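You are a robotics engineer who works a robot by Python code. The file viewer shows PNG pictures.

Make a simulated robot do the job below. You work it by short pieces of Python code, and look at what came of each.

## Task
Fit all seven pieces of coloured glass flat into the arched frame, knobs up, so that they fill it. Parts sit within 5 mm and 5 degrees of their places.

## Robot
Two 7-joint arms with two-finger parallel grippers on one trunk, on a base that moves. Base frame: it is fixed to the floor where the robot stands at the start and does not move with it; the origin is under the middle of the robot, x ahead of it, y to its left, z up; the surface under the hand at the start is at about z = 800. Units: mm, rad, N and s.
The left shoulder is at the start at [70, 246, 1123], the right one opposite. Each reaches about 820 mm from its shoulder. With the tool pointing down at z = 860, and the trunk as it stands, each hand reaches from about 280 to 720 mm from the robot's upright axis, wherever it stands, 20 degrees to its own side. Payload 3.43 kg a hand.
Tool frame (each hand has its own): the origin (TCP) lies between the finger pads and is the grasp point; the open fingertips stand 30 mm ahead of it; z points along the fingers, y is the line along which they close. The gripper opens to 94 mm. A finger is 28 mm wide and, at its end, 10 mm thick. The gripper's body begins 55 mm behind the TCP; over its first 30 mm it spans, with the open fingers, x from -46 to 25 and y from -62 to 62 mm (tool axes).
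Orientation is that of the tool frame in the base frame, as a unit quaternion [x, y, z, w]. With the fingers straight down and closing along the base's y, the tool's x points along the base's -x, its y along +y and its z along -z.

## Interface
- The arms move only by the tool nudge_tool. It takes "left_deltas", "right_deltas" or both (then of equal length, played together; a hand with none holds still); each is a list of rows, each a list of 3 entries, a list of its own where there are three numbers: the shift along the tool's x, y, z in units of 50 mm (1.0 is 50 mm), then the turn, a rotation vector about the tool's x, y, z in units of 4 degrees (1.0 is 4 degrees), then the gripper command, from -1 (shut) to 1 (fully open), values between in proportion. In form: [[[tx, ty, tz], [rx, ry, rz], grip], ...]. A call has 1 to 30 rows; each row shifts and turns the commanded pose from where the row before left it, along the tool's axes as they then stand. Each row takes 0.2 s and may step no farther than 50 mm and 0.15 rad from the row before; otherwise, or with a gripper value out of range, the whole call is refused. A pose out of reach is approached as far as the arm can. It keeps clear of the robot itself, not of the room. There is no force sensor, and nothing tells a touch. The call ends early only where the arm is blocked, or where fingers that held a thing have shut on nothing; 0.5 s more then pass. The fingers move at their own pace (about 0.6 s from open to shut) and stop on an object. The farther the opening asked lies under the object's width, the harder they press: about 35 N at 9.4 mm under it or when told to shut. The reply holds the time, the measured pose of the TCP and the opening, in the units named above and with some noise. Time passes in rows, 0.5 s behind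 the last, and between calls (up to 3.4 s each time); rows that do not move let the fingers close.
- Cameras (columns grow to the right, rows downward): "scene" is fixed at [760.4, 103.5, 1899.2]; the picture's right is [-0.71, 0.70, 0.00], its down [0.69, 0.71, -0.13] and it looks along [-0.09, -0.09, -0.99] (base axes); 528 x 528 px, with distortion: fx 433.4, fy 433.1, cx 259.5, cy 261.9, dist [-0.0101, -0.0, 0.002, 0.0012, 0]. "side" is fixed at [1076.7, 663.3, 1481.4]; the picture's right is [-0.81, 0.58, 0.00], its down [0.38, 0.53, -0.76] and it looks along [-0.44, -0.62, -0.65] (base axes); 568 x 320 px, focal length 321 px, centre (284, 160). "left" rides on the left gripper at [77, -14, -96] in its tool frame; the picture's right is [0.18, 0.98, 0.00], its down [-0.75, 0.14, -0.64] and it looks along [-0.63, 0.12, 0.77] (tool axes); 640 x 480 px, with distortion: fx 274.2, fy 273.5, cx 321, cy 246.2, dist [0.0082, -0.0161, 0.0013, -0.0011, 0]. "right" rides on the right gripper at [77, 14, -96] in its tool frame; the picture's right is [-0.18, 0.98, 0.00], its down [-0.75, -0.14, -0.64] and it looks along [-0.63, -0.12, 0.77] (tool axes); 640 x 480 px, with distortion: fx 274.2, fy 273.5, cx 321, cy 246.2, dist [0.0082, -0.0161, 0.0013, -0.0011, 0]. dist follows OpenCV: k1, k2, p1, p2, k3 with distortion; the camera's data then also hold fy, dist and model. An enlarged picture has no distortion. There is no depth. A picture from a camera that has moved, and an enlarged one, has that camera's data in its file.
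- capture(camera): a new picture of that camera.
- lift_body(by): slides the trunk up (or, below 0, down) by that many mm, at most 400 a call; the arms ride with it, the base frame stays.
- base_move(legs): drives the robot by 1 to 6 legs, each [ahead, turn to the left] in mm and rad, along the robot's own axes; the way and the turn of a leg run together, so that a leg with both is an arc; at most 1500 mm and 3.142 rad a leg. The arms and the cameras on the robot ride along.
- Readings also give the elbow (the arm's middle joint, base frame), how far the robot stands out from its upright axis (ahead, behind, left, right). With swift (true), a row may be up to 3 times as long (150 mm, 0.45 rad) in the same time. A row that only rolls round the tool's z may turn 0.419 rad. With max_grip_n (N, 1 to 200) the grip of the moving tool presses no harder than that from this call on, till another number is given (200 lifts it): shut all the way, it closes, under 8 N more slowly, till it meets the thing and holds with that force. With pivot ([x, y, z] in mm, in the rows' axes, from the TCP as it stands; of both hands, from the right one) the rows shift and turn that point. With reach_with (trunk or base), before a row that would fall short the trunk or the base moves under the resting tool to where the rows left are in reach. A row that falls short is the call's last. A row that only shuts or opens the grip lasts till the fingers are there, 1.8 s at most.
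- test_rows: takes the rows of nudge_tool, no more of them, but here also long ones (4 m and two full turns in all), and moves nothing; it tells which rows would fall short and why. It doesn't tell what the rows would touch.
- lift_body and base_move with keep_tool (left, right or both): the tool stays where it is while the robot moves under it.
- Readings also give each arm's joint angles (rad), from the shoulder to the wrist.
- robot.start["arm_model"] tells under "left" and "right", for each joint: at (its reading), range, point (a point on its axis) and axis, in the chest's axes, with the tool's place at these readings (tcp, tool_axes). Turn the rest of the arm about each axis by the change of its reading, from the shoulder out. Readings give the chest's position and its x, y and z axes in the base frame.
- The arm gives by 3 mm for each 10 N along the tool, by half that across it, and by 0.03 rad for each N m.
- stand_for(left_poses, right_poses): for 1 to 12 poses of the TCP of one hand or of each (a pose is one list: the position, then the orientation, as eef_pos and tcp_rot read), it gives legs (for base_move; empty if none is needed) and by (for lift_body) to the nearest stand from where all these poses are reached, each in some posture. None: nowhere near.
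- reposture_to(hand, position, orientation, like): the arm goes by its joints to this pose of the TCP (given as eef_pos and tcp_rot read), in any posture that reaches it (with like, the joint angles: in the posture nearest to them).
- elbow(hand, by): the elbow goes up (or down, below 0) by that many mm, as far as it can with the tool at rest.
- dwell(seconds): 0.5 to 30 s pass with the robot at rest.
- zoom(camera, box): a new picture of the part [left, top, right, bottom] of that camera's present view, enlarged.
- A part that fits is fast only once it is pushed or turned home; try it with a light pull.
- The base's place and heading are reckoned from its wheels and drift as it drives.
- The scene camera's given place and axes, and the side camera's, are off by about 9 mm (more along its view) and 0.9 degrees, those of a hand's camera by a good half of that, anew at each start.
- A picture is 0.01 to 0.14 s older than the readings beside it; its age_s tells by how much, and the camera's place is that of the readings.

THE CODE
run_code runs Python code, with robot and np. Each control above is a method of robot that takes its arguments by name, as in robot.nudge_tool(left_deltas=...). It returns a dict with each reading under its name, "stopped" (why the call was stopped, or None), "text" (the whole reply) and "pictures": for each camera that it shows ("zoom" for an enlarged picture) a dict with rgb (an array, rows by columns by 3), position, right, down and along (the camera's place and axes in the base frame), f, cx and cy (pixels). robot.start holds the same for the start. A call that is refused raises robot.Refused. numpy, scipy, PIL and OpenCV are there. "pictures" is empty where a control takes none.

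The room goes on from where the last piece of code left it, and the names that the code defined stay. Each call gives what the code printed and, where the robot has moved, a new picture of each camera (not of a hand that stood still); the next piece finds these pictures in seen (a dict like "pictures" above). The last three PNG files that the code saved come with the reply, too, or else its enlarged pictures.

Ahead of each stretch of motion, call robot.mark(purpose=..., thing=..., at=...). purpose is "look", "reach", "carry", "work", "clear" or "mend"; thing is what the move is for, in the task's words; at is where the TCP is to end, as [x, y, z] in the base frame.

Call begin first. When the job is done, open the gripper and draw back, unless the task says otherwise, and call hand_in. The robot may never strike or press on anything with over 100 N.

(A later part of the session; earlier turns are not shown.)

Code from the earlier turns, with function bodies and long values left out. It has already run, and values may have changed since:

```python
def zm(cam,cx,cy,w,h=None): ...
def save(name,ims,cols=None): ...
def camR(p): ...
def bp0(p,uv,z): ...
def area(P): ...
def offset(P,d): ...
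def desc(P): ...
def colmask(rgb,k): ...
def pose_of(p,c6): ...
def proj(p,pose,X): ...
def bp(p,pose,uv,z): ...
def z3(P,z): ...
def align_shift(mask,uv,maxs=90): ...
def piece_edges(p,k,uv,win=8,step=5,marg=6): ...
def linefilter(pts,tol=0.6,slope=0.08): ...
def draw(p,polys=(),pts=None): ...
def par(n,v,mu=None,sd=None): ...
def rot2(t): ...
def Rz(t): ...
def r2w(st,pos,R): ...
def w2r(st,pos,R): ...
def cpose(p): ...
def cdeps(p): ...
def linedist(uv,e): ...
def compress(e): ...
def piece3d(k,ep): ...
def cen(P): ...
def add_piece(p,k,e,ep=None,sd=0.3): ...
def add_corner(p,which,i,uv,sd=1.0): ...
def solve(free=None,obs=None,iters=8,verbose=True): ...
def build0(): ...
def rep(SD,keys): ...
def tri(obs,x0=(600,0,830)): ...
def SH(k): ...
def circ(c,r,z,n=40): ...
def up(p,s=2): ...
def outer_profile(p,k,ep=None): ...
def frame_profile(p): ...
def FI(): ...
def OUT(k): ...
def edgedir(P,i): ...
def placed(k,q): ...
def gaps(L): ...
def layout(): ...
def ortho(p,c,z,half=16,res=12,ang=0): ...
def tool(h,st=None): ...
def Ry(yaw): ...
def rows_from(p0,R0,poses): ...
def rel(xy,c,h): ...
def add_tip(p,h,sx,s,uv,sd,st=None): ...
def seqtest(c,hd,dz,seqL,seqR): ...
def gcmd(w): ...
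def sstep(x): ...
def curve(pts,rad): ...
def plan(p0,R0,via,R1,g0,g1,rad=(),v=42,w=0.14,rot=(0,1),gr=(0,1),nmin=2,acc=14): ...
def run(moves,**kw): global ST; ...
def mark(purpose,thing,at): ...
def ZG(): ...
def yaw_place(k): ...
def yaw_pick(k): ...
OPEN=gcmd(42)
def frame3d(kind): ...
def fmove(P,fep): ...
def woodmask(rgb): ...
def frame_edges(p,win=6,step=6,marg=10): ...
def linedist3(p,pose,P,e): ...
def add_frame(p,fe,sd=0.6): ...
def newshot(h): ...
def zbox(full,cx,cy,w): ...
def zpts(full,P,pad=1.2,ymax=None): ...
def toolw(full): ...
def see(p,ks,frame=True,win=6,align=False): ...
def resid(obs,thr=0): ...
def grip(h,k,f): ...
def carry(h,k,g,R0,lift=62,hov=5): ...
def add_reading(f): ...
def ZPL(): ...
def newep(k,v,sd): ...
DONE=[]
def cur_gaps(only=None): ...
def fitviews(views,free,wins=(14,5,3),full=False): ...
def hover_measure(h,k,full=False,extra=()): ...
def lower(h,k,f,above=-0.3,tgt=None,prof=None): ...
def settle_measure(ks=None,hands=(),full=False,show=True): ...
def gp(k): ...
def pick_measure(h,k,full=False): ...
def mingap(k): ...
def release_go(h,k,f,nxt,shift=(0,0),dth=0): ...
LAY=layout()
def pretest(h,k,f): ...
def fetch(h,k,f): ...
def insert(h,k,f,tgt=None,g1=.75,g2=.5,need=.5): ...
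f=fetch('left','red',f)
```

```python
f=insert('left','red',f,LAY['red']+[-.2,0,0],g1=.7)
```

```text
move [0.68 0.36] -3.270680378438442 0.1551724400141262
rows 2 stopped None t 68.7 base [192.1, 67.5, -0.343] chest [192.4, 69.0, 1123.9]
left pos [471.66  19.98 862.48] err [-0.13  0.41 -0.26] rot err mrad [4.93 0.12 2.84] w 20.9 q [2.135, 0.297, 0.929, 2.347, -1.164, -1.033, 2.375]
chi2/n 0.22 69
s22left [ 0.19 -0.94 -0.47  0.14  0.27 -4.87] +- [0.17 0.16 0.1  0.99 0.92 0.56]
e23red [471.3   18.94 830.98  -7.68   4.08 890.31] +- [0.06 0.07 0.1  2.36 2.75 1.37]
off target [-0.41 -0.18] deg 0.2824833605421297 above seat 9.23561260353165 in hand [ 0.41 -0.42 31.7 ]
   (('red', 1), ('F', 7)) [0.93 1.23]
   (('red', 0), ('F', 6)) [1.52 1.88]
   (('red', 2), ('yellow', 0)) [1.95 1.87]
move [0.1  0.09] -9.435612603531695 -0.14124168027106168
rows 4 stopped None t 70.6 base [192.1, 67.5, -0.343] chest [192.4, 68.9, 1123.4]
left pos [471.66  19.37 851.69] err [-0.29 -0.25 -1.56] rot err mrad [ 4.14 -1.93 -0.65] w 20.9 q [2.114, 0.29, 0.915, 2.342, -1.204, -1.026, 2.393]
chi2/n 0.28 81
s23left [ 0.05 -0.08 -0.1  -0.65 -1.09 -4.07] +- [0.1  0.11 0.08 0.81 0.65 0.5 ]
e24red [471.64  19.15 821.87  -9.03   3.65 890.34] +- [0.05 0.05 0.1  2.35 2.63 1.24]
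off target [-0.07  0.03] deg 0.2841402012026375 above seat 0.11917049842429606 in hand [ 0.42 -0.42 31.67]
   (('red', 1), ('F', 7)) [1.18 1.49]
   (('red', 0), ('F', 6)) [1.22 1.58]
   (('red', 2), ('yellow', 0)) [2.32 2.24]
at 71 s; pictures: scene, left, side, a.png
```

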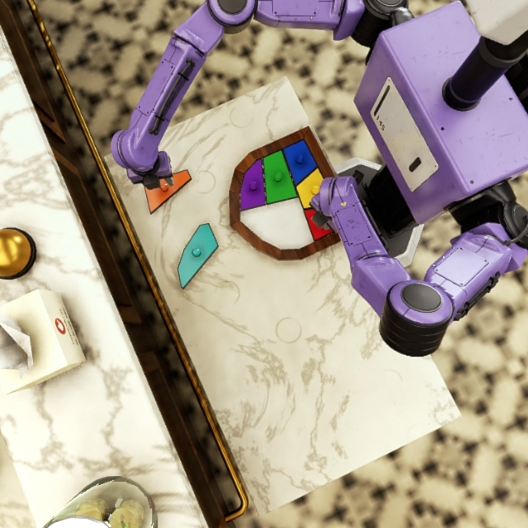

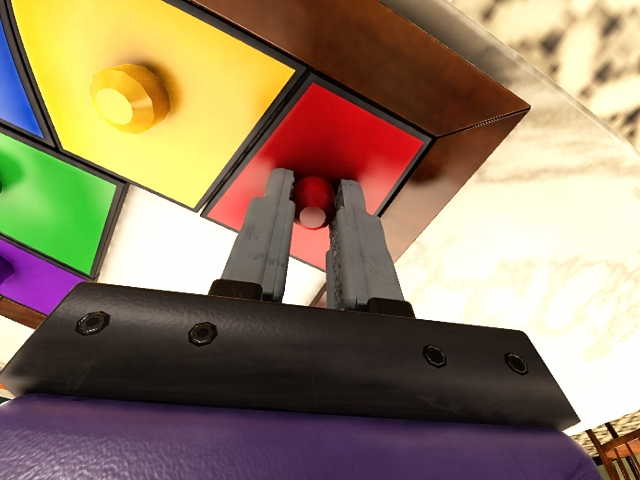

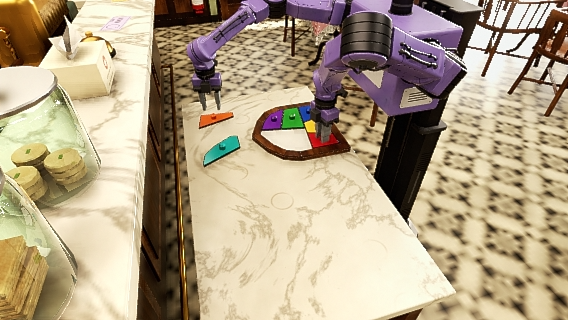

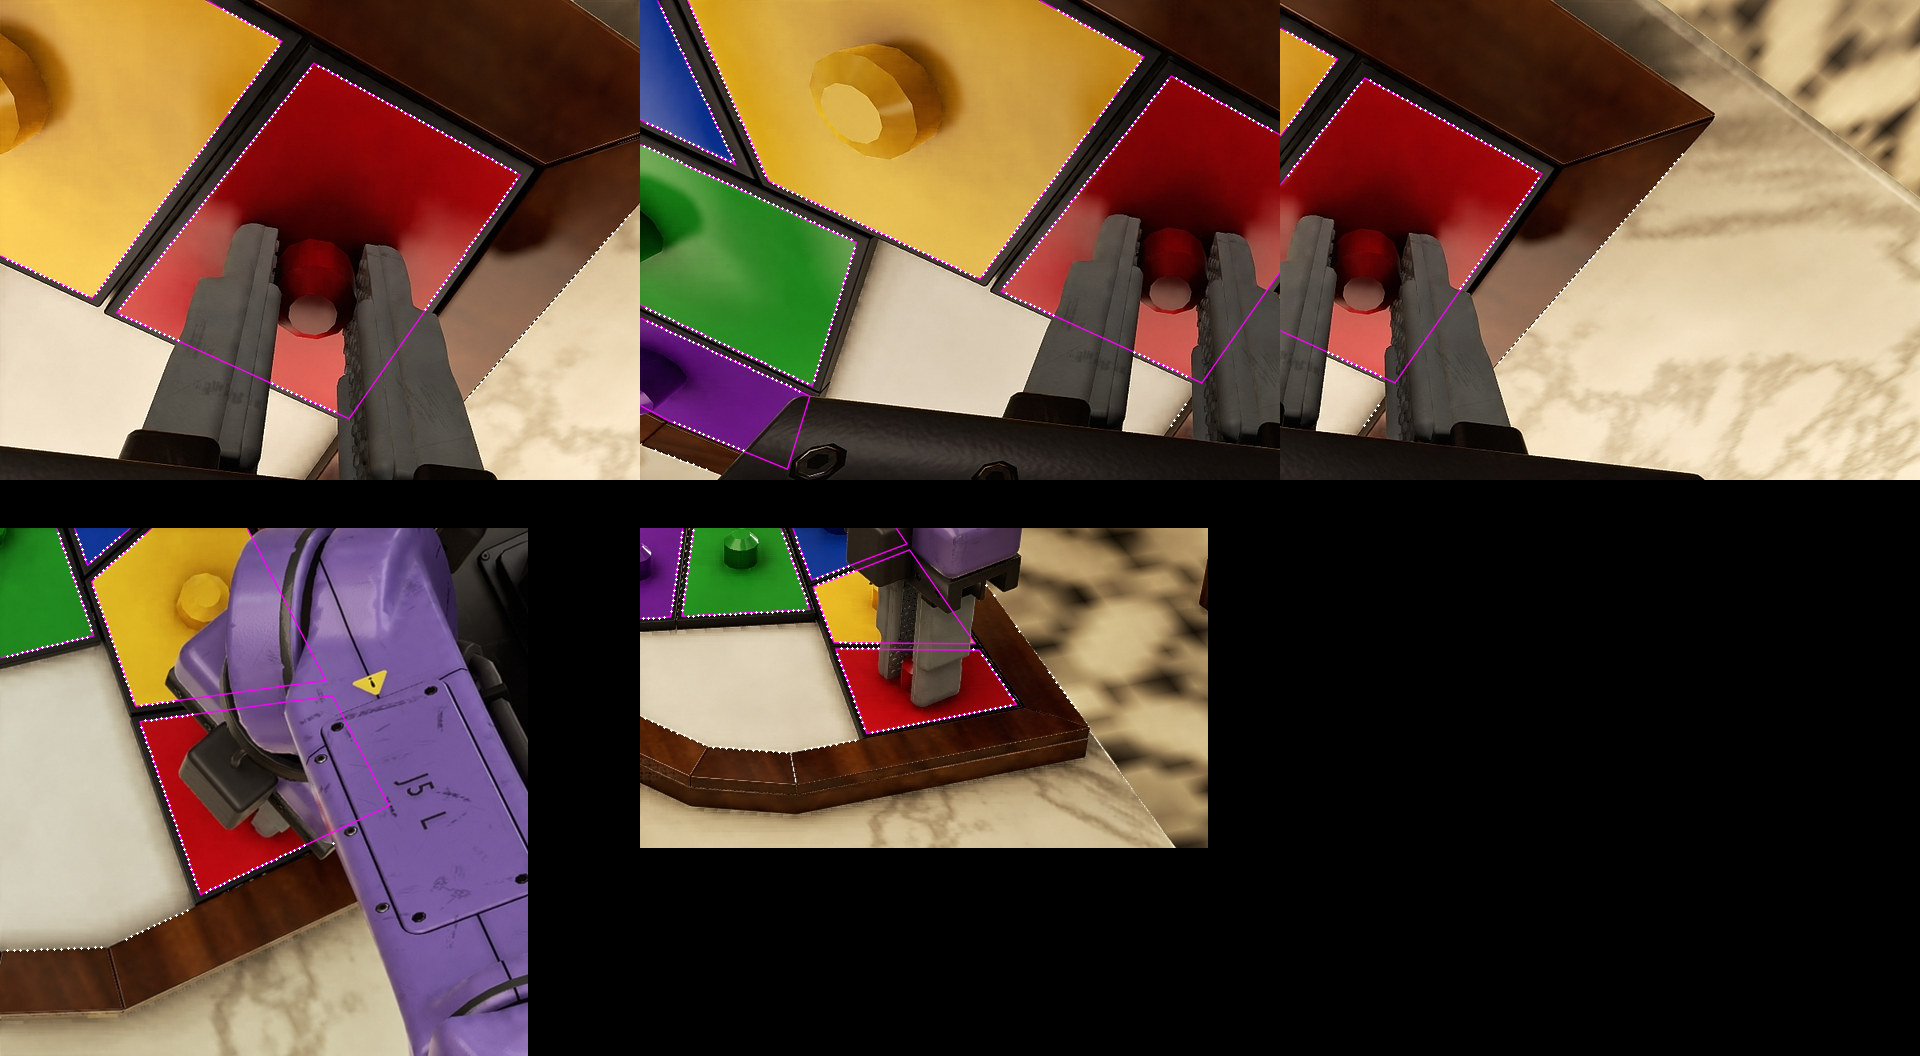

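```python
h='left';p0,R0=toolw(f);park=np.array([600,350,940.])
ps=[(p0,R0,OPEN)]+plan(p0,R0,[p0+[0,0,65],park],Ry(np.radians(-20)),OPEN,1,rad=[(35,70)],rot=(.15,1),gr=(.35,.9),acc=12)
tx=robot.test_rows(left_deltas=rows_from(p0,R0,ps))['text'];print(tx)
if tx.startswith('every'):
    mark('clear','red piece of glass',park);run({h:(p0,R0,ps)});DONE.append('red')
    settle_measure();f=pick_measure('right','orange',True);LAY=layout();cur_gaps()
    print(pretest('right','orange',f))
```

```text
left hand would fall short: row 6, 7, 8, 9, 10, 11, 12, 13, 14, 15 (row 6: joint 4 at its end (1 is at the shoulder); short by 10.0 mm and 0.0 rad; another posture of the arm reaches the last pose; with reach_with the robot looks for a place from which the rows are in reach)
at 71 s; pictures: scene, side
```

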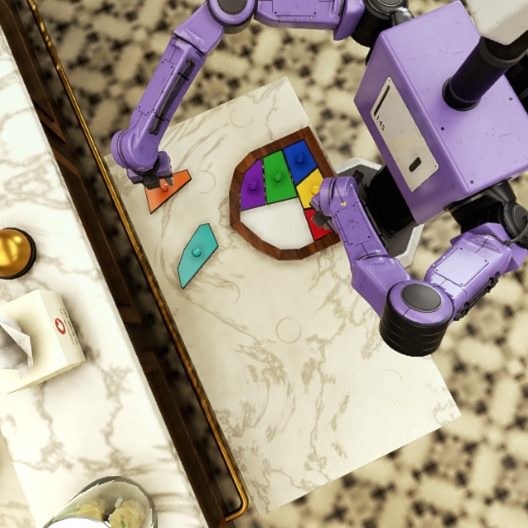

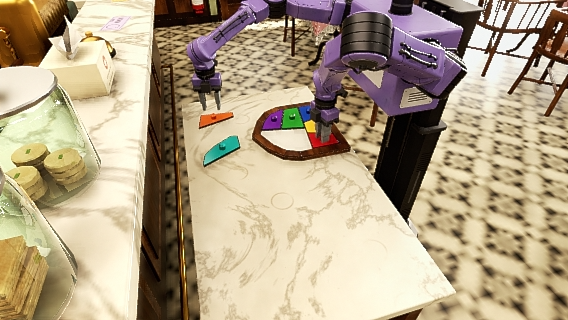

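```python
for park in ([690,350,905.],[720,330,905.]):
    park=np.array(park)
    ps=[(p0,R0,OPEN)]+plan(p0,R0,[p0+[0,0,55],park],Ry(np.radians(-20)),OPEN,1,rad=[(30,60)],rot=(.15,1),gr=(.35,.9),acc=12)
    tx=robot.test_rows(left_deltas=rows_from(p0,R0,ps))['text'];print(tx)
    if tx.startswith('every'):
        mark('clear','red piece of glass',park);run({h:(p0,R0,ps)});DONE.append('red')
        settle_measure();f=pick_measure('right','orange',True);LAY=layout();cur_gaps()
        print(pretest('right','orange',f));break
```

```text
every row is in reach
rows 15 stopped None t 74.3 base [192.1, 67.5, -0.343] chest [192.3, 69.1, 1123.4]
left pos [691.21 350.22 905.62] err [1.21 0.22 0.62] rot err mrad [ 2.07  1.56 -9.6 ] w 92.1 q [2.59, 1.831, 0.579, 2.114, -1.04, -2.098, 1.086]
chi2/n 0.06 132
blue off [-0.71 -0.04] deg -0.07 dz 0.27 tilt mrad [-1.18  0.42] sd [0.11 0.09 0.2 ]
purple off [ 0.28 -0.01] deg 0.05 dz 0.32 tilt mrad [-1.7  -0.26] sd [0.09 0.09 0.21]
green off [ 0.1 -0.1] deg -0.04 dz 0.18 tilt mrad [-0.74 -1.34] sd [0.09 0.08 0.2 ]
yellow off [-0.27 -0.35] deg 0.38 dz 0.16 tilt mrad [-2.16 -0.52] sd [0.08 0.07 0.18]
red off [-0.29  0.21] deg 0.24 dz 0.12 tilt mrad [-2.64 -0.04] sd [0.09 0.08 0.18]
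   (('purple', 1), ('F', 8)) [1.5  1.52]
   (('purple', 2), ('F', 0)) [1.34 1.43]
   (('purple', 3), ('F', 1)) [1.22 1.38]
   (('purple', 4), ('F', 2)) [1.27 1.28]
   (('purple', 0), ('green', 0)) [1.77 1.96]
   (('green', 3), ('F', 8)) [1.34 1.33]
   (('blue', 0), ('F', 7)) [0.85 0.77]
   (('red', 1), ('F', 7)) [0.95 1.2 ]
   (('yellow', 1), ('F', 7)) [0.88 1.64]
   (('blue', 1), ('F', 8)) [1.17 1.11]
   (('blue', 2), ('green', 2)) [2.5  2.47]
   (('blue', 3), ('yellow', 2)) [1.7  0.97]
   (('red', 0), ('F', 6)) [1.15 1.43]
   (('red', 2), ('yellow', 0)) [2.29 2.13]
   (('yellow', 3), ('green', 2)) [1.8 2. ]
chi2/n 0.22 15
chi2/n 0.11 2718
s24right [ 1.05 -0.05  1.4  -0.49  1.1  -1.12] +- [0.35 0.38 0.33 1.68 1.36 1.32]
tool-knob [-0.15 -0.29 39.52]
gaps frame,piece [1.45 1.88] rms 0.03731629339863722
   (('purple', 1), ('F', 8)) [1.51 1.54]
   (('purple', 2), ('F', 0)) [1.34 1.46]
   (('purple', 3), ('F', 1)) [1.27 1.45]
   (('purple', 4), ('F', 2)) [1.34 1.32]
   (('purple', 0), ('green', 0)) [1.82 2.05]
   (('green', 3), ('F', 8)) [1.38 1.41]
   (('blue', 0), ('F', 7)) [0.95 0.83]
   (('red', 1), ('F', 7)) [1.07 1.3 ]
   (('yellow', 1), ('F', 7)) [0.99 1.75]
   (('blue', 1), ('F', 8)) [1.22 1.15]
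   (('blue', 2), ('green', 2)) [2.59 2.55]
   (('blue', 3), ('yellow', 2)) [1.78 1.09]
   (('red', 0), ('F', 6)) [1.23 1.62]
   (('red', 2), ('yellow', 0)) [2.38 2.22]
   (('yellow', 3), ('green', 2)) [1.87 2.07]
every row is in reach
True
at 74 s; pictures: scene, left, side, b.png, c.png
```

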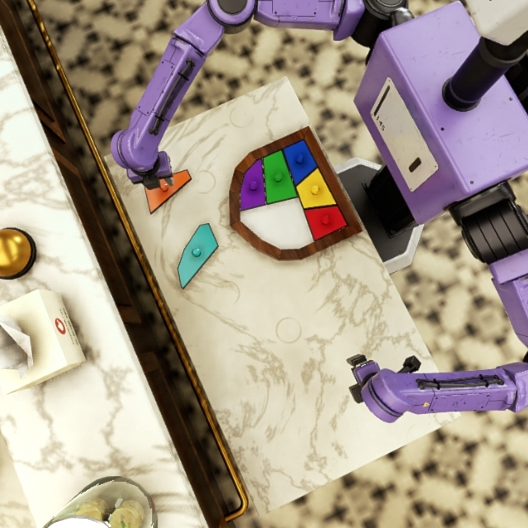

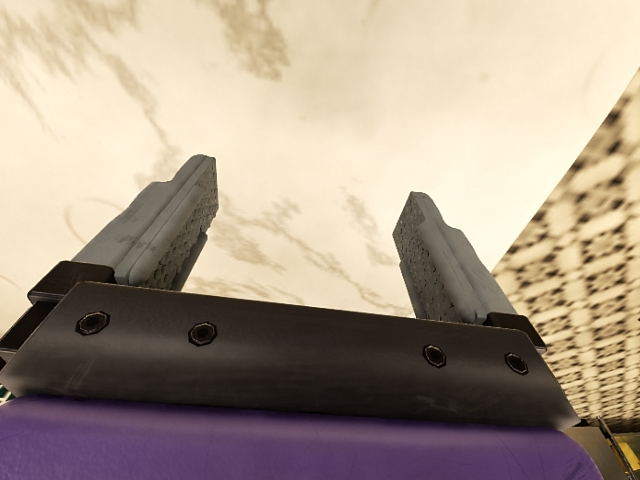

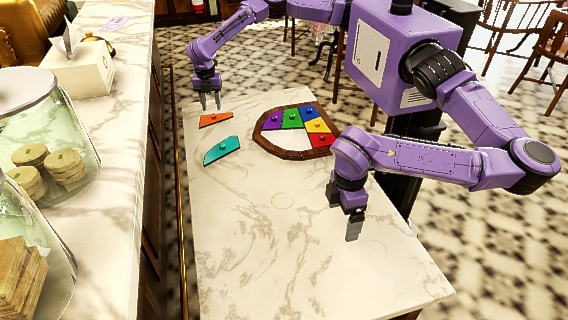

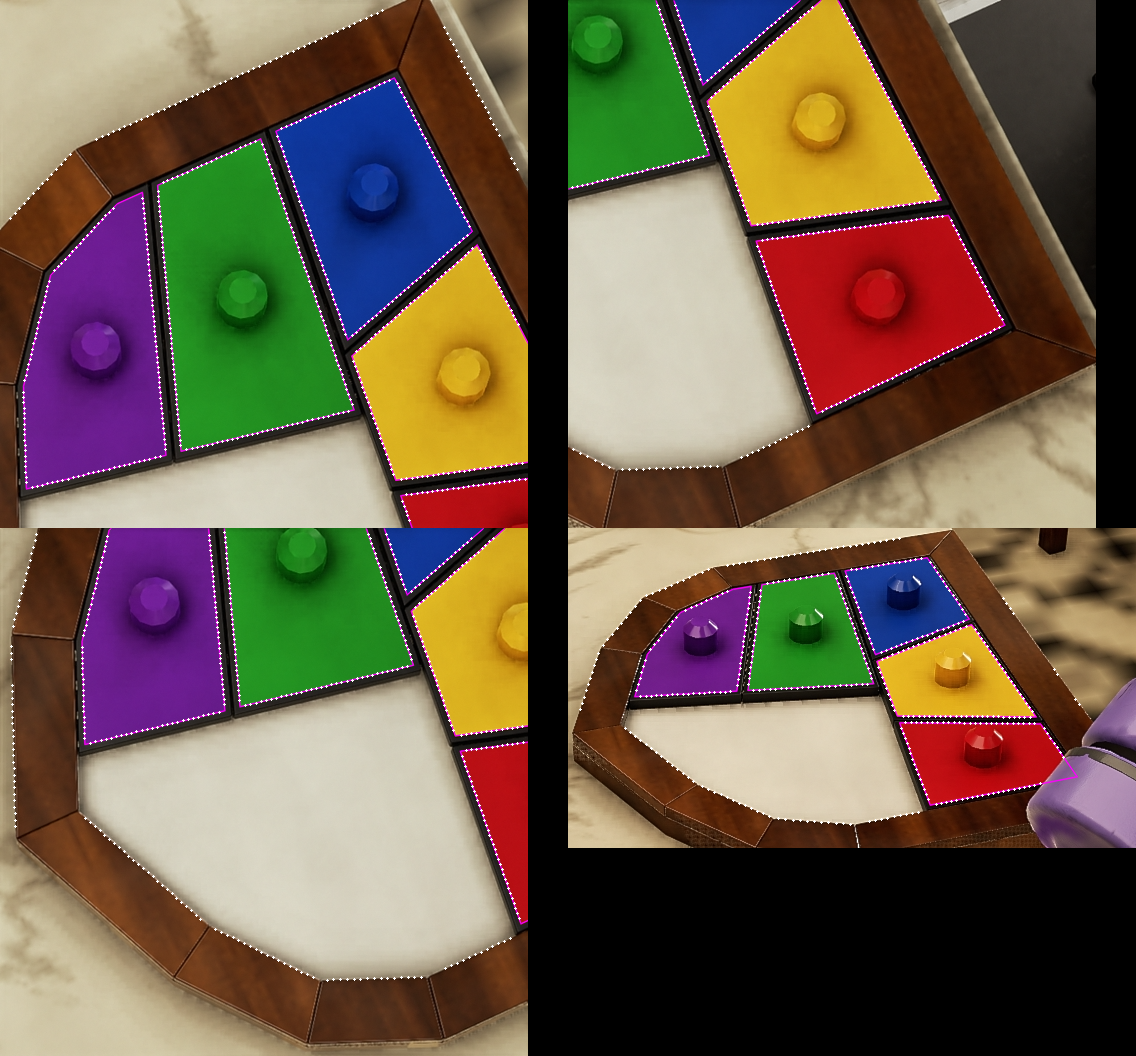

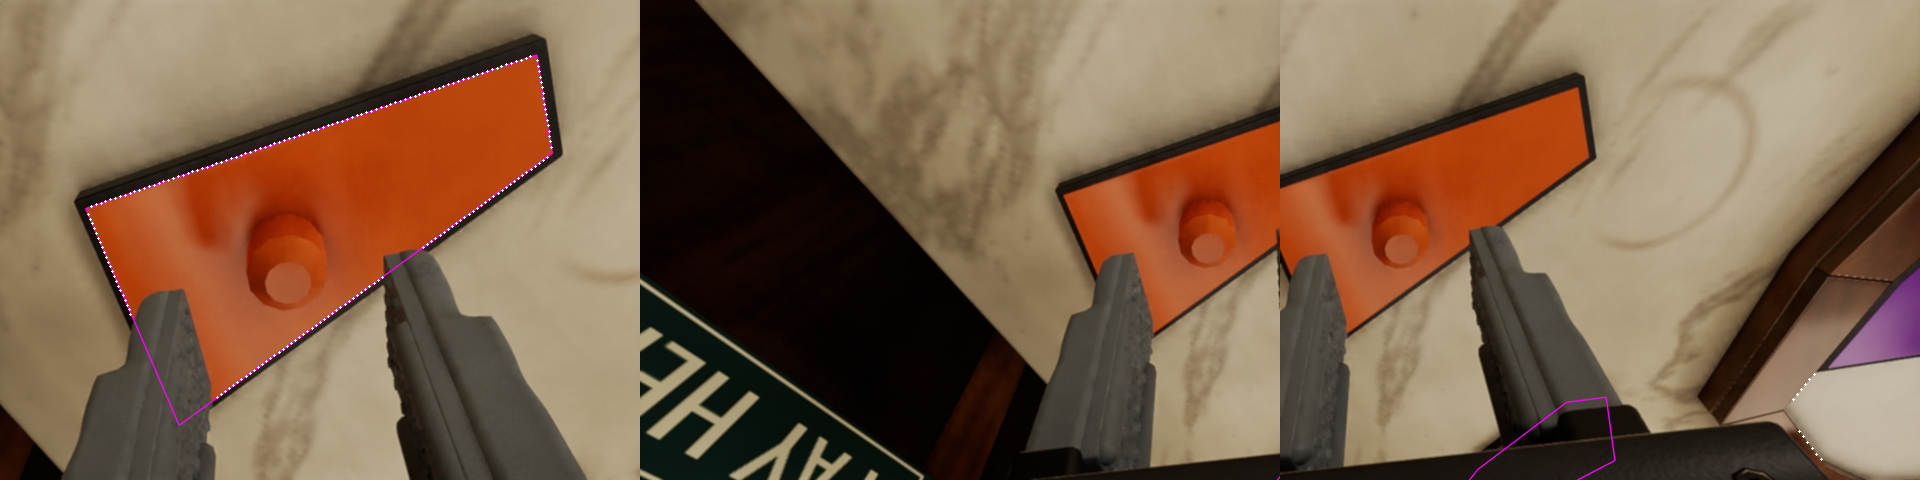

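```python
f=fetch('right','orange',f)
```

```text
every row is in reach
rows 8 stopped None t 76.3 base [192.1, 67.5, -0.343] chest [192.2, 69.1, 1123.4]
right pos [ 709.77 -337.59  837.31] err [-0.05 -0.19 -2.83] rot err mrad [-0.72 -7.09  0.21] w 21.2 q [1.702, 0.471, 1.03, 1.126, -0.838, -1.408, -0.375]
rows 20 stopped None t 80.8 base [192.1, 67.5, -0.343] chest [192.4, 69.1, 1123.9]
right pos [526.7  -41.17 861.8 ] err [ 0.06 -0.3  -3.96] rot err mrad [-4.31 -6.98  3.9 ] w 21.2 q [2.276, -0.016, 0.822, 2.014, -0.785, -0.834, 1.95]
chi2/n 0.29 121
('right', 's25right', 'green', 'e27green') [ 0.3 -0.6 -2.4 -3.4 -1.1 -0.9]
('right', 's25right', 'green', 'e27green') [ 0.6 -0.1 -2.5 -3.2 -0.8 -0.4  0.5 -0. ]
s25right [ 0.57 -1.17 -0.33 -1.26 -0.41 -0.43] +- [0.07 0.1  0.05 0.61 0.4  0.36]
e30orange [  527.59   -40.8    832.59     2.4     -2.46 -1583.7 ] +- [0.05 0.06 0.07 1.71 2.93 1.01]
off target [0.95 0.07] deg 0.16691960726003074 above seat 10.987750947531254 in hand [ 0.36 -0.52 31.88]
   (('orange', 1), ('F', 6)) [1.08 1.1 ]
   (('orange', 3), ('green', 1)) [2.29 2.62]
   (('red', 3), ('orange', 2)) [2.78 2.97]
   (('yellow', 3), ('orange', 2)) [2.84 2.98]
at 81 s; pictures: scene, right, side, a.png
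```

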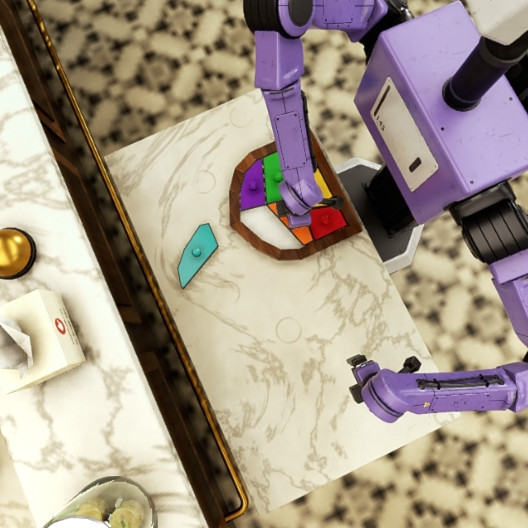

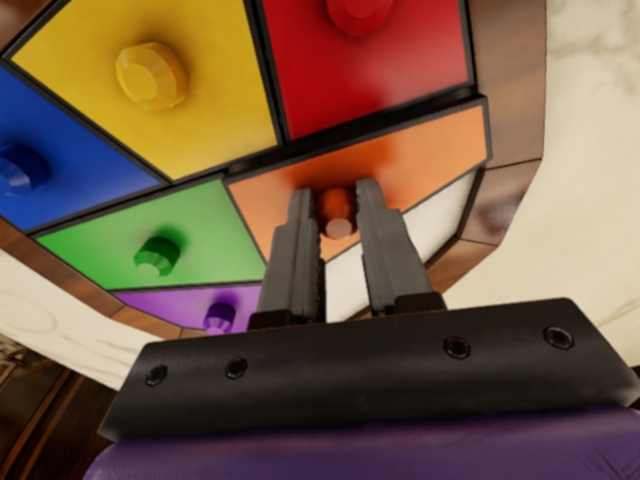

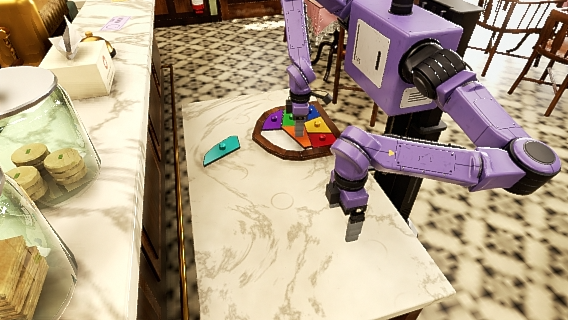

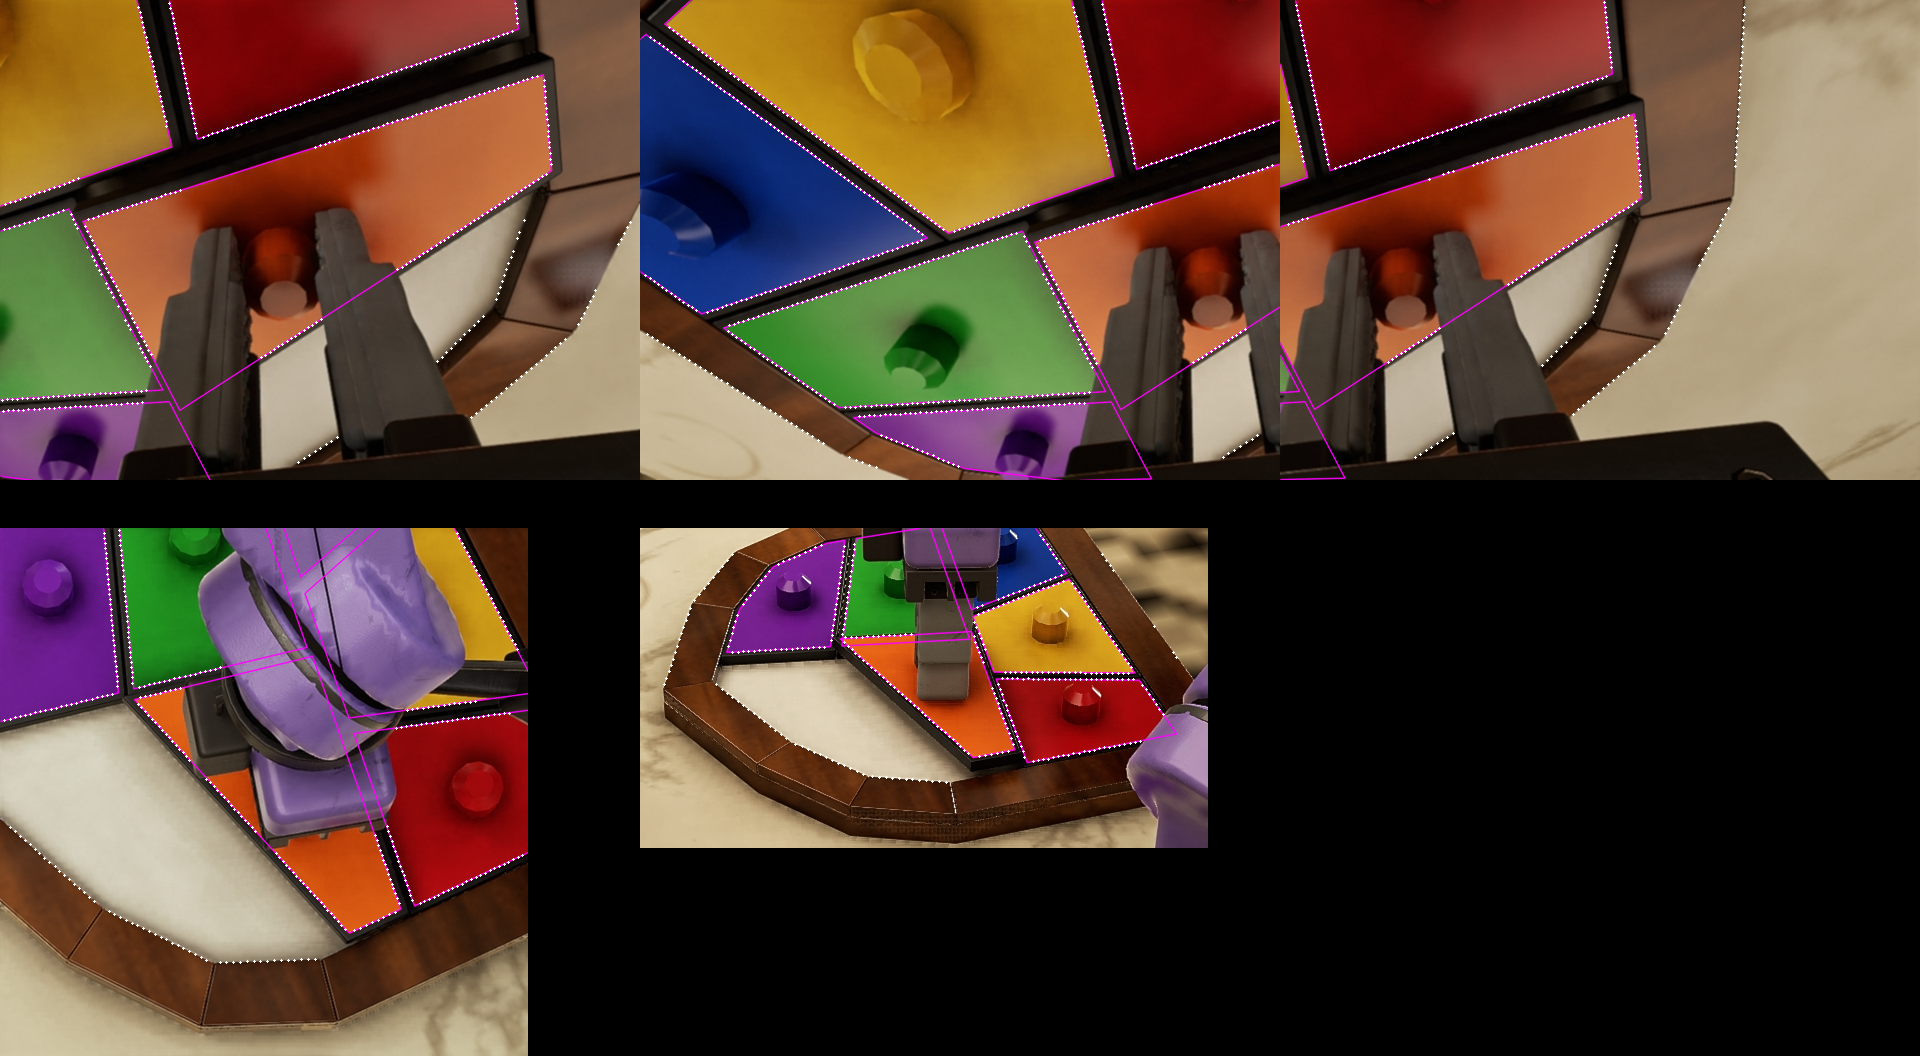

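```python
tg=LAY['orange']+[-.35,-.1,np.radians(.05)]
lower('right','orange',f,above=-.2,tgt=tg,prof=[(.8,.1),(1,.28),(1,.56),(1,.84),(1,1)])
f,views=hover_measure('right','orange')
```

```text
move [-1.3  -0.17] -11.187750947531299 -0.11691960726003386
rows 5 stopped None t 82.0 base [192.1, 67.5, -0.343] chest [192.5, 69.4, 1123.9]
right pos [526.6  -41.08 851.9 ] err [-0.07 -0.47 -1.39] rot err mrad [ 1.54 -1.18  0.12] w 21.2 q [2.264, -0.033, 0.801, 2.014, -0.81, -0.801, 1.953]
chi2/n 0.16 113
s26right [ 1.06 -0.18  0.69 -1.3  -0.99  0.01] +- [0.06 0.09 0.04 0.6  0.4  0.34]
e31orange [  526.23   -41.65   822.33     3.34    -2.02 -1584.23] +- [0.05 0.06 0.07 1.75 2.93 0.99]
off target [-0.42 -0.78] deg 0.13641609480871464 above seat 0.7208520178768367 in hand [ 0.34 -0.49 31.89]
   (('orange', 1), ('F', 6)) [2.33 2.33]
   (('orange', 3), ('green', 1)) [0.89 1.18]
   (('red', 3), ('orange', 2)) [1.91 2.14]
   (('yellow', 3), ('orange', 2)) [1.95 2.11]
at 82 s; pictures: scene, right, side, a.png
```

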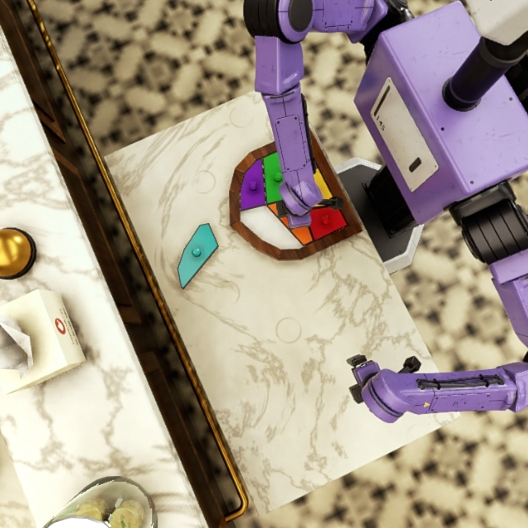

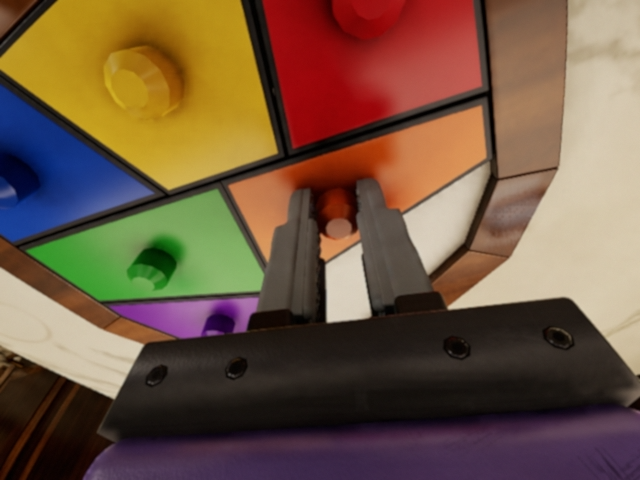

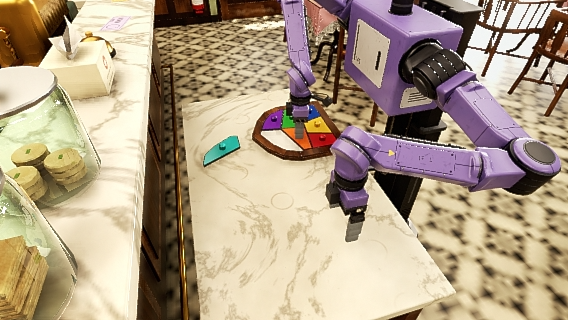

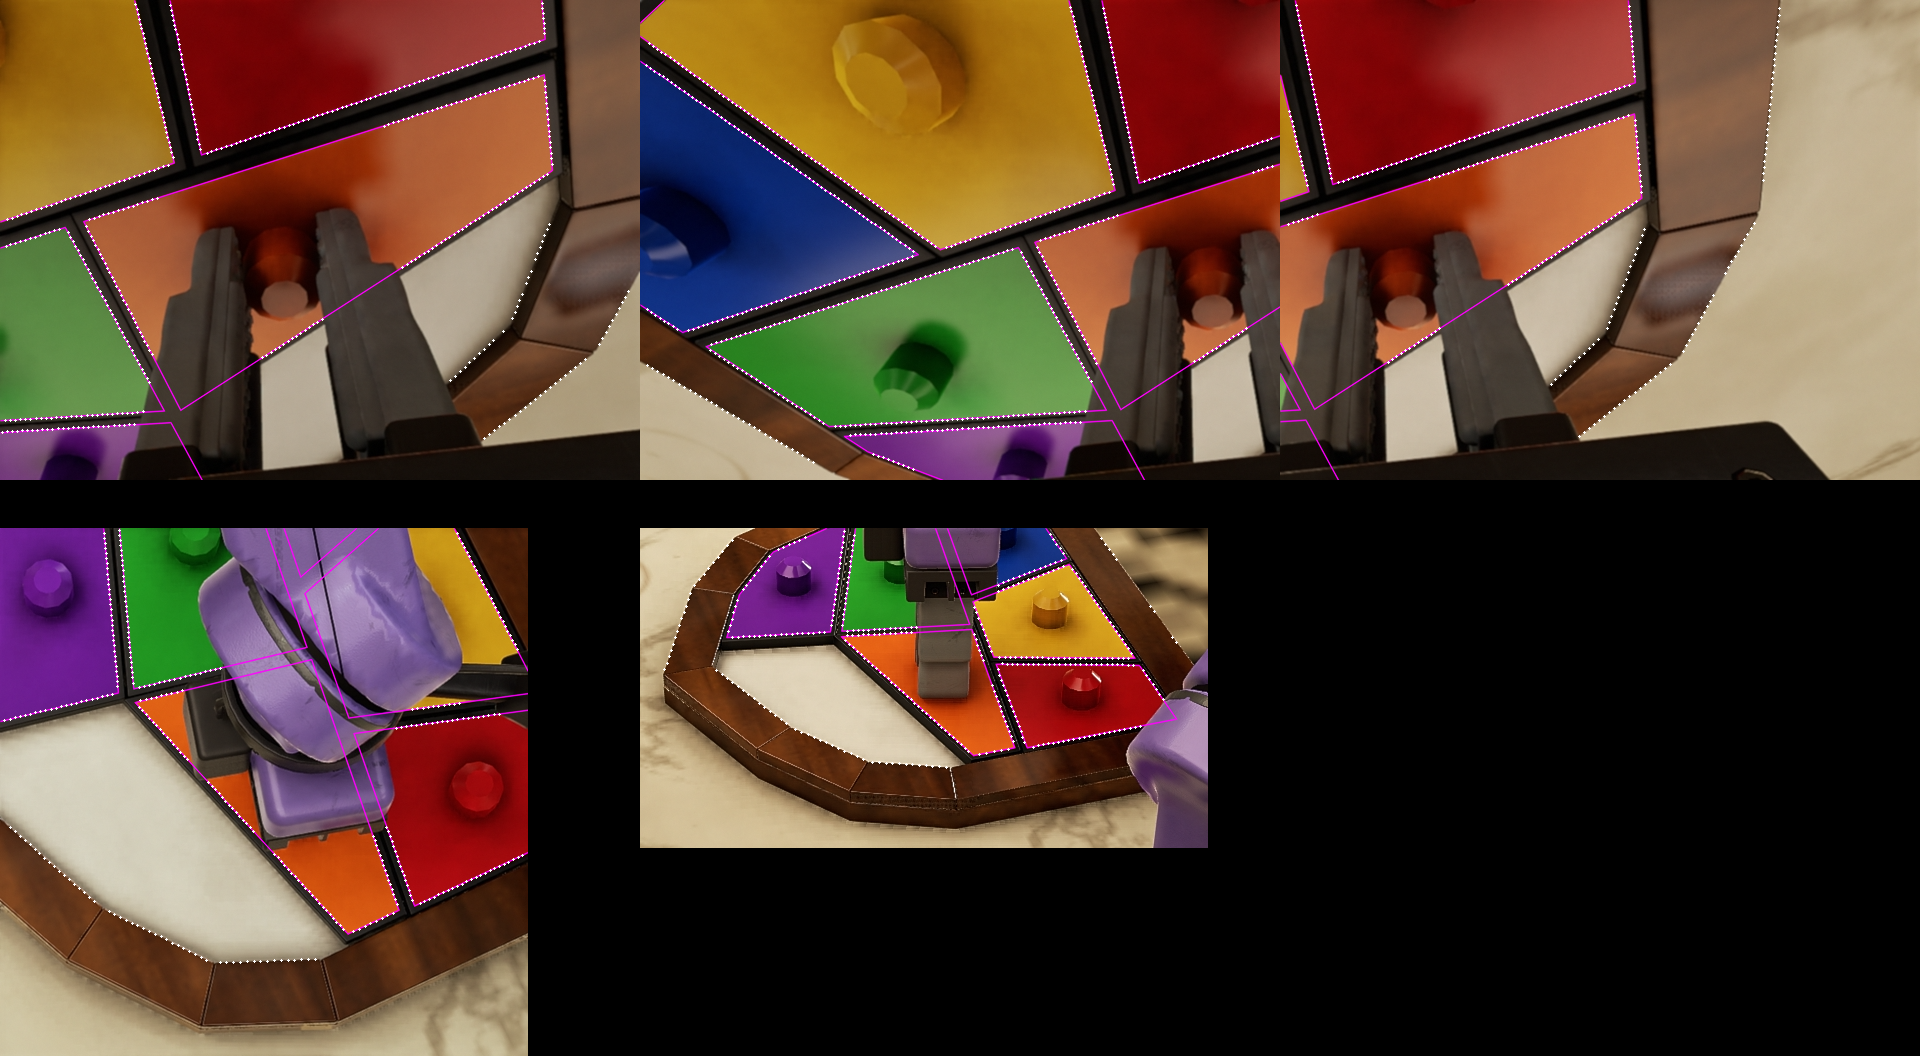

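```python
if pretest('right','cyan',f):
    r=release_go('right','orange',f,'cyan')
    settle_measure();f=pick_measure('right','cyan')
```

```text
every row is in reach
rows 1 stopped None t 82.6 base [192.1, 67.5, -0.343] chest [192.3, 69.2, 1123.9]
right pos [526.7  -40.78 851.8 ] err [ 0.15  0.55 -2.42] rot err mrad [ 0.77 -0.64 -7.65] w 42.1 q [2.262, -0.04, 0.799, 2.011, -0.808, -0.799, 1.96]
rows 12 stopped None t 85.5 base [192.1, 67.5, -0.343] chest [192.3, 69.1, 1123.8]
right pos [ 762.59 -151.8   866.39] err [-3.14 -1.28 -1.75] rot err mrad [ 1.15  5.97 -5.7 ] w 42.1 q [1.772, -0.054, 0.853, 0.862, -0.496, -1.421, 1.196]
chi2/n 0.06 162
blue off [-0.63 -0.05] deg -0.07 dz 0.29 tilt mrad [-0.71  0.57] sd [0.11 0.09 0.2 ]
purple off [ 0.18 -0.04] deg 0.09 dz 0.32 tilt mrad [-0.11 -0.61] sd [0.09 0.09 0.21]
green off [ 0.06 -0.17] deg 0.02 dz 0.18 tilt mrad [-0.91 -2.02] sd [0.09 0.08 0.2 ]
yellow off [-0.19 -0.41] deg 0.39 dz 0.19 tilt mrad [-2.01  0.22] sd [0.08 0.07 0.18]
red off [-0.24  0.08] deg 0.26 dz 0.14 tilt mrad [-2.37 -0.75] sd [0.09 0.08 0.18]
orange off [-0.54 -0.86] deg 0.10 dz 0.15 tilt mrad [-1.54  1.84] sd [0.07 0.07 0.2 ]
   (('purple', 1), ('F', 8)) [1.42 1.46]
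   (('purple', 2), ('F', 0)) [1.26 1.4 ]
   (('purple', 3), ('F', 1)) [1.23 1.44]
   (('purple', 4), ('F', 2)) [1.34 1.35]
   (('purple', 0), ('green', 0)) [1.85 2.02]
   (('orange', 1), ('F', 6)) [2.44 2.43]
   (('orange', 3), ('green', 1)) [0.92 1.08]
   (('green', 3), ('F', 8)) [1.23 1.32]
   (('blue', 0), ('F', 7)) [0.94 0.82]
   (('red', 1), ('F', 7)) [1.07 1.3 ]
   (('yellow', 1), ('F', 7)) [0.99 1.75]
   (('blue', 1), ('F', 8)) [1.21 1.14]
   (('blue', 2), ('green', 2)) [2.65 2.5 ]
   (('blue', 3), ('yellow', 2)) [1.79 1.1 ]
   (('red', 0), ('F', 6)) [1.23 1.62]
   (('red', 2), ('yellow', 0)) [2.38 2.22]
   (('red', 3), ('orange', 2)) [1.83 2.11]
   (('yellow', 3), ('green', 2)) [1.82 1.99]
   (('yellow', 3), ('orange', 2)) [1.84 2.02]
chi2/n 0.24 13
s27right [-1.38  0.84 -0.54 -1.08 -1.75 -1.34] +- [0.3  0.31 0.18 1.68 1.64 1.19]
tool-knob [-1.46 -1.57 26.58]
at 86 s; pictures: scene, right, side, b.png, c.png
```

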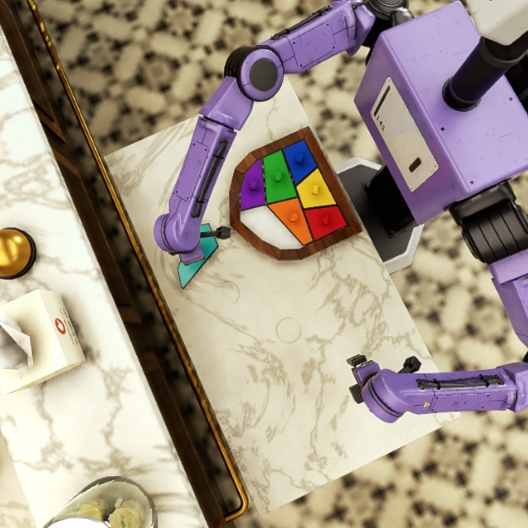

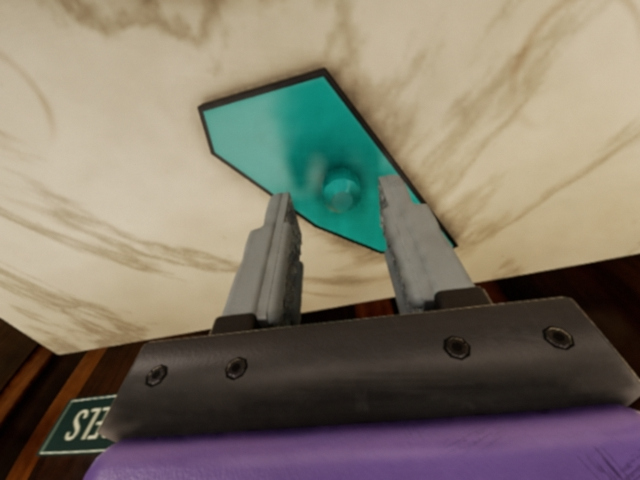

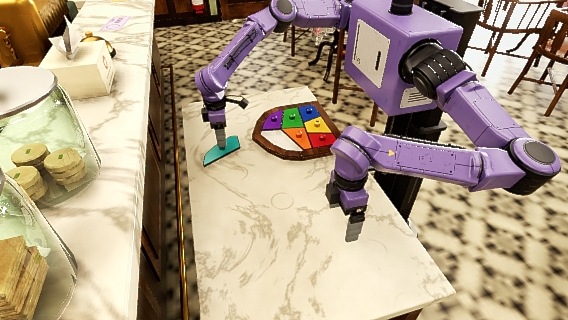

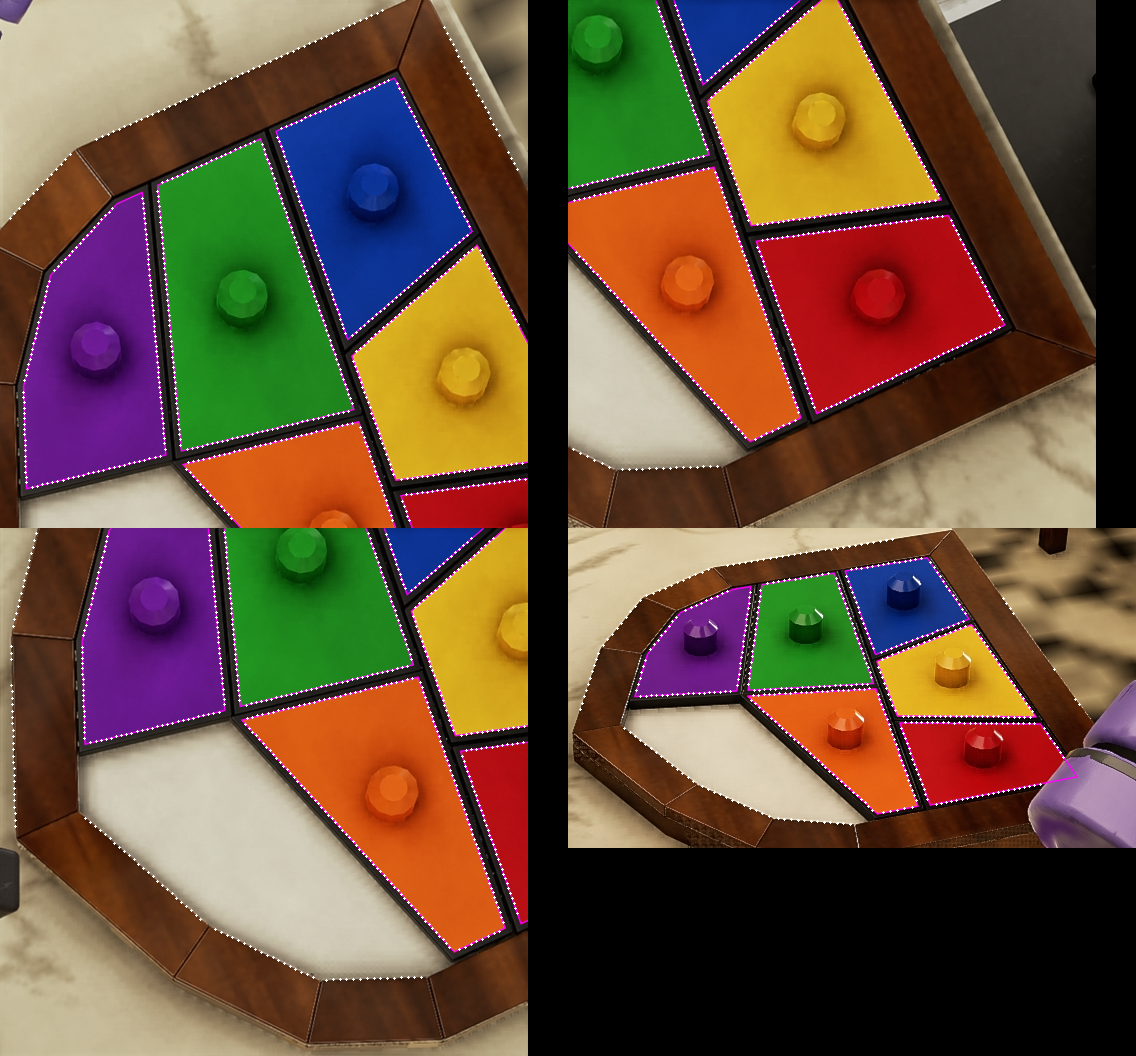

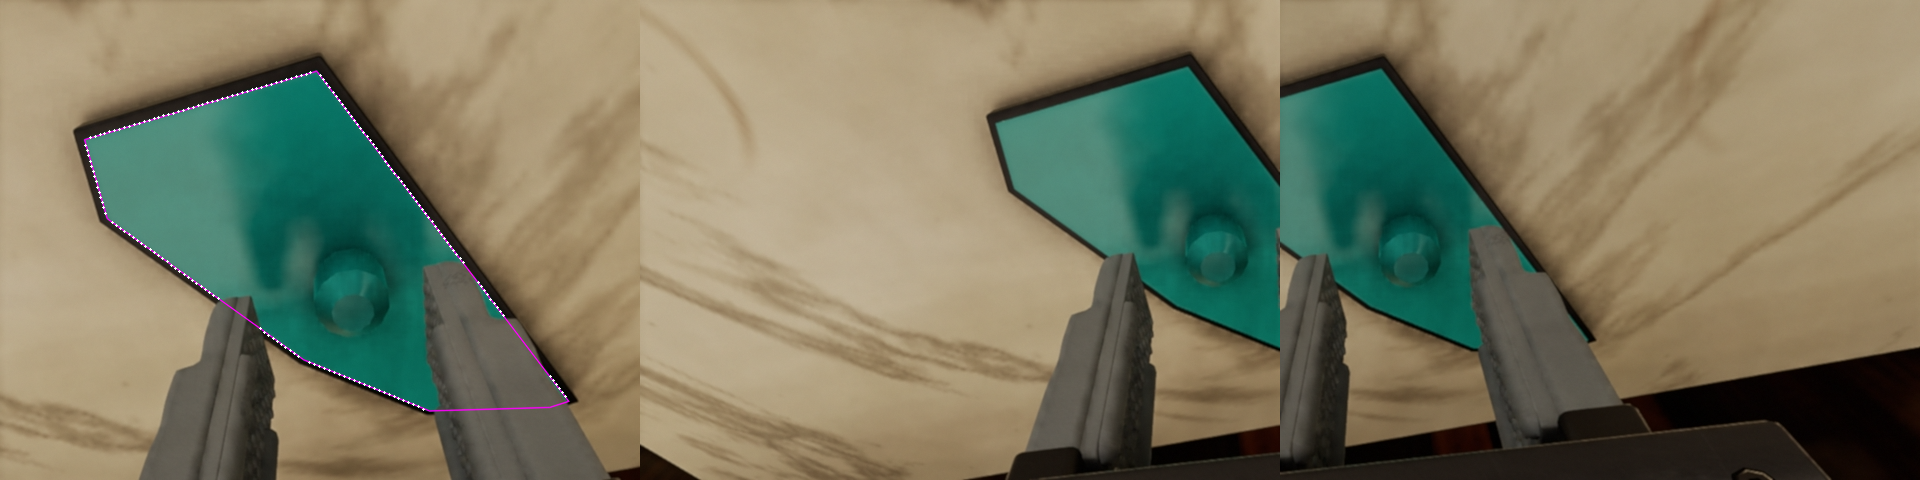

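```python
f=fetch('right','cyan',f)
```

```text
every row is in reach
rows 6 stopped None t 87.3 base [192.1, 67.5, -0.343] chest [193.0, 69.3, 1122.1]
right pos [ 767.29 -150.    839.59] err [ 1.56  0.51 -0.55] rot err mrad [ 2.29  1.64 -7.65] w 21.1 q [1.7, -0.075, 0.862, 0.803, -0.539, -1.396, 1.18]
rows 19 stopped None t 91.4 base [192.1, 67.5, -0.343] chest [193.3, 69.3, 1122.3]
right pos [587.5  -66.28 863.4 ] err [-0.03  1.55 -2.37] rot err mrad [ 2.75 -5.2  -1.86] w 21.1 q [1.911, 0.239, 1.051, 1.819, -0.976, -1.269, 0.469]
chi2/n 0.14 117
s28right [ 1.    0.49 -0.07  0.51  1.2  -0.94] +- [0.12 0.12 0.06 0.81 0.62 0.41]
e38cyan [ 587.5   -66.74  833.34    1.58   -5.99 1397.32] +- [0.04 0.05 0.08 1.24 3.13 0.72]
off target [-0.03  1.09] deg 0.06136926567154406 above seat 11.727862602122514 in hand [ 0.56 -0.86 32.  ]
   (('purple', 5), ('cyan', 4)) [2.78 2.84]
   (('cyan', 5), ('F', 2)) [2.13 2.12]
   (('cyan', 6), ('F', 3)) [1.35 1.41]
   (('cyan', 0), ('F', 4)) [1.11 1.24]
   (('cyan', 1), ('F', 5)) [0.7  0.65]
   (('cyan', 2), ('F', 6)) [0.52 0.5 ]
   (('cyan', 3), ('orange', 0)) [2.34 2.2 ]
at 91 s; pictures: scene, right, side, a.png
```

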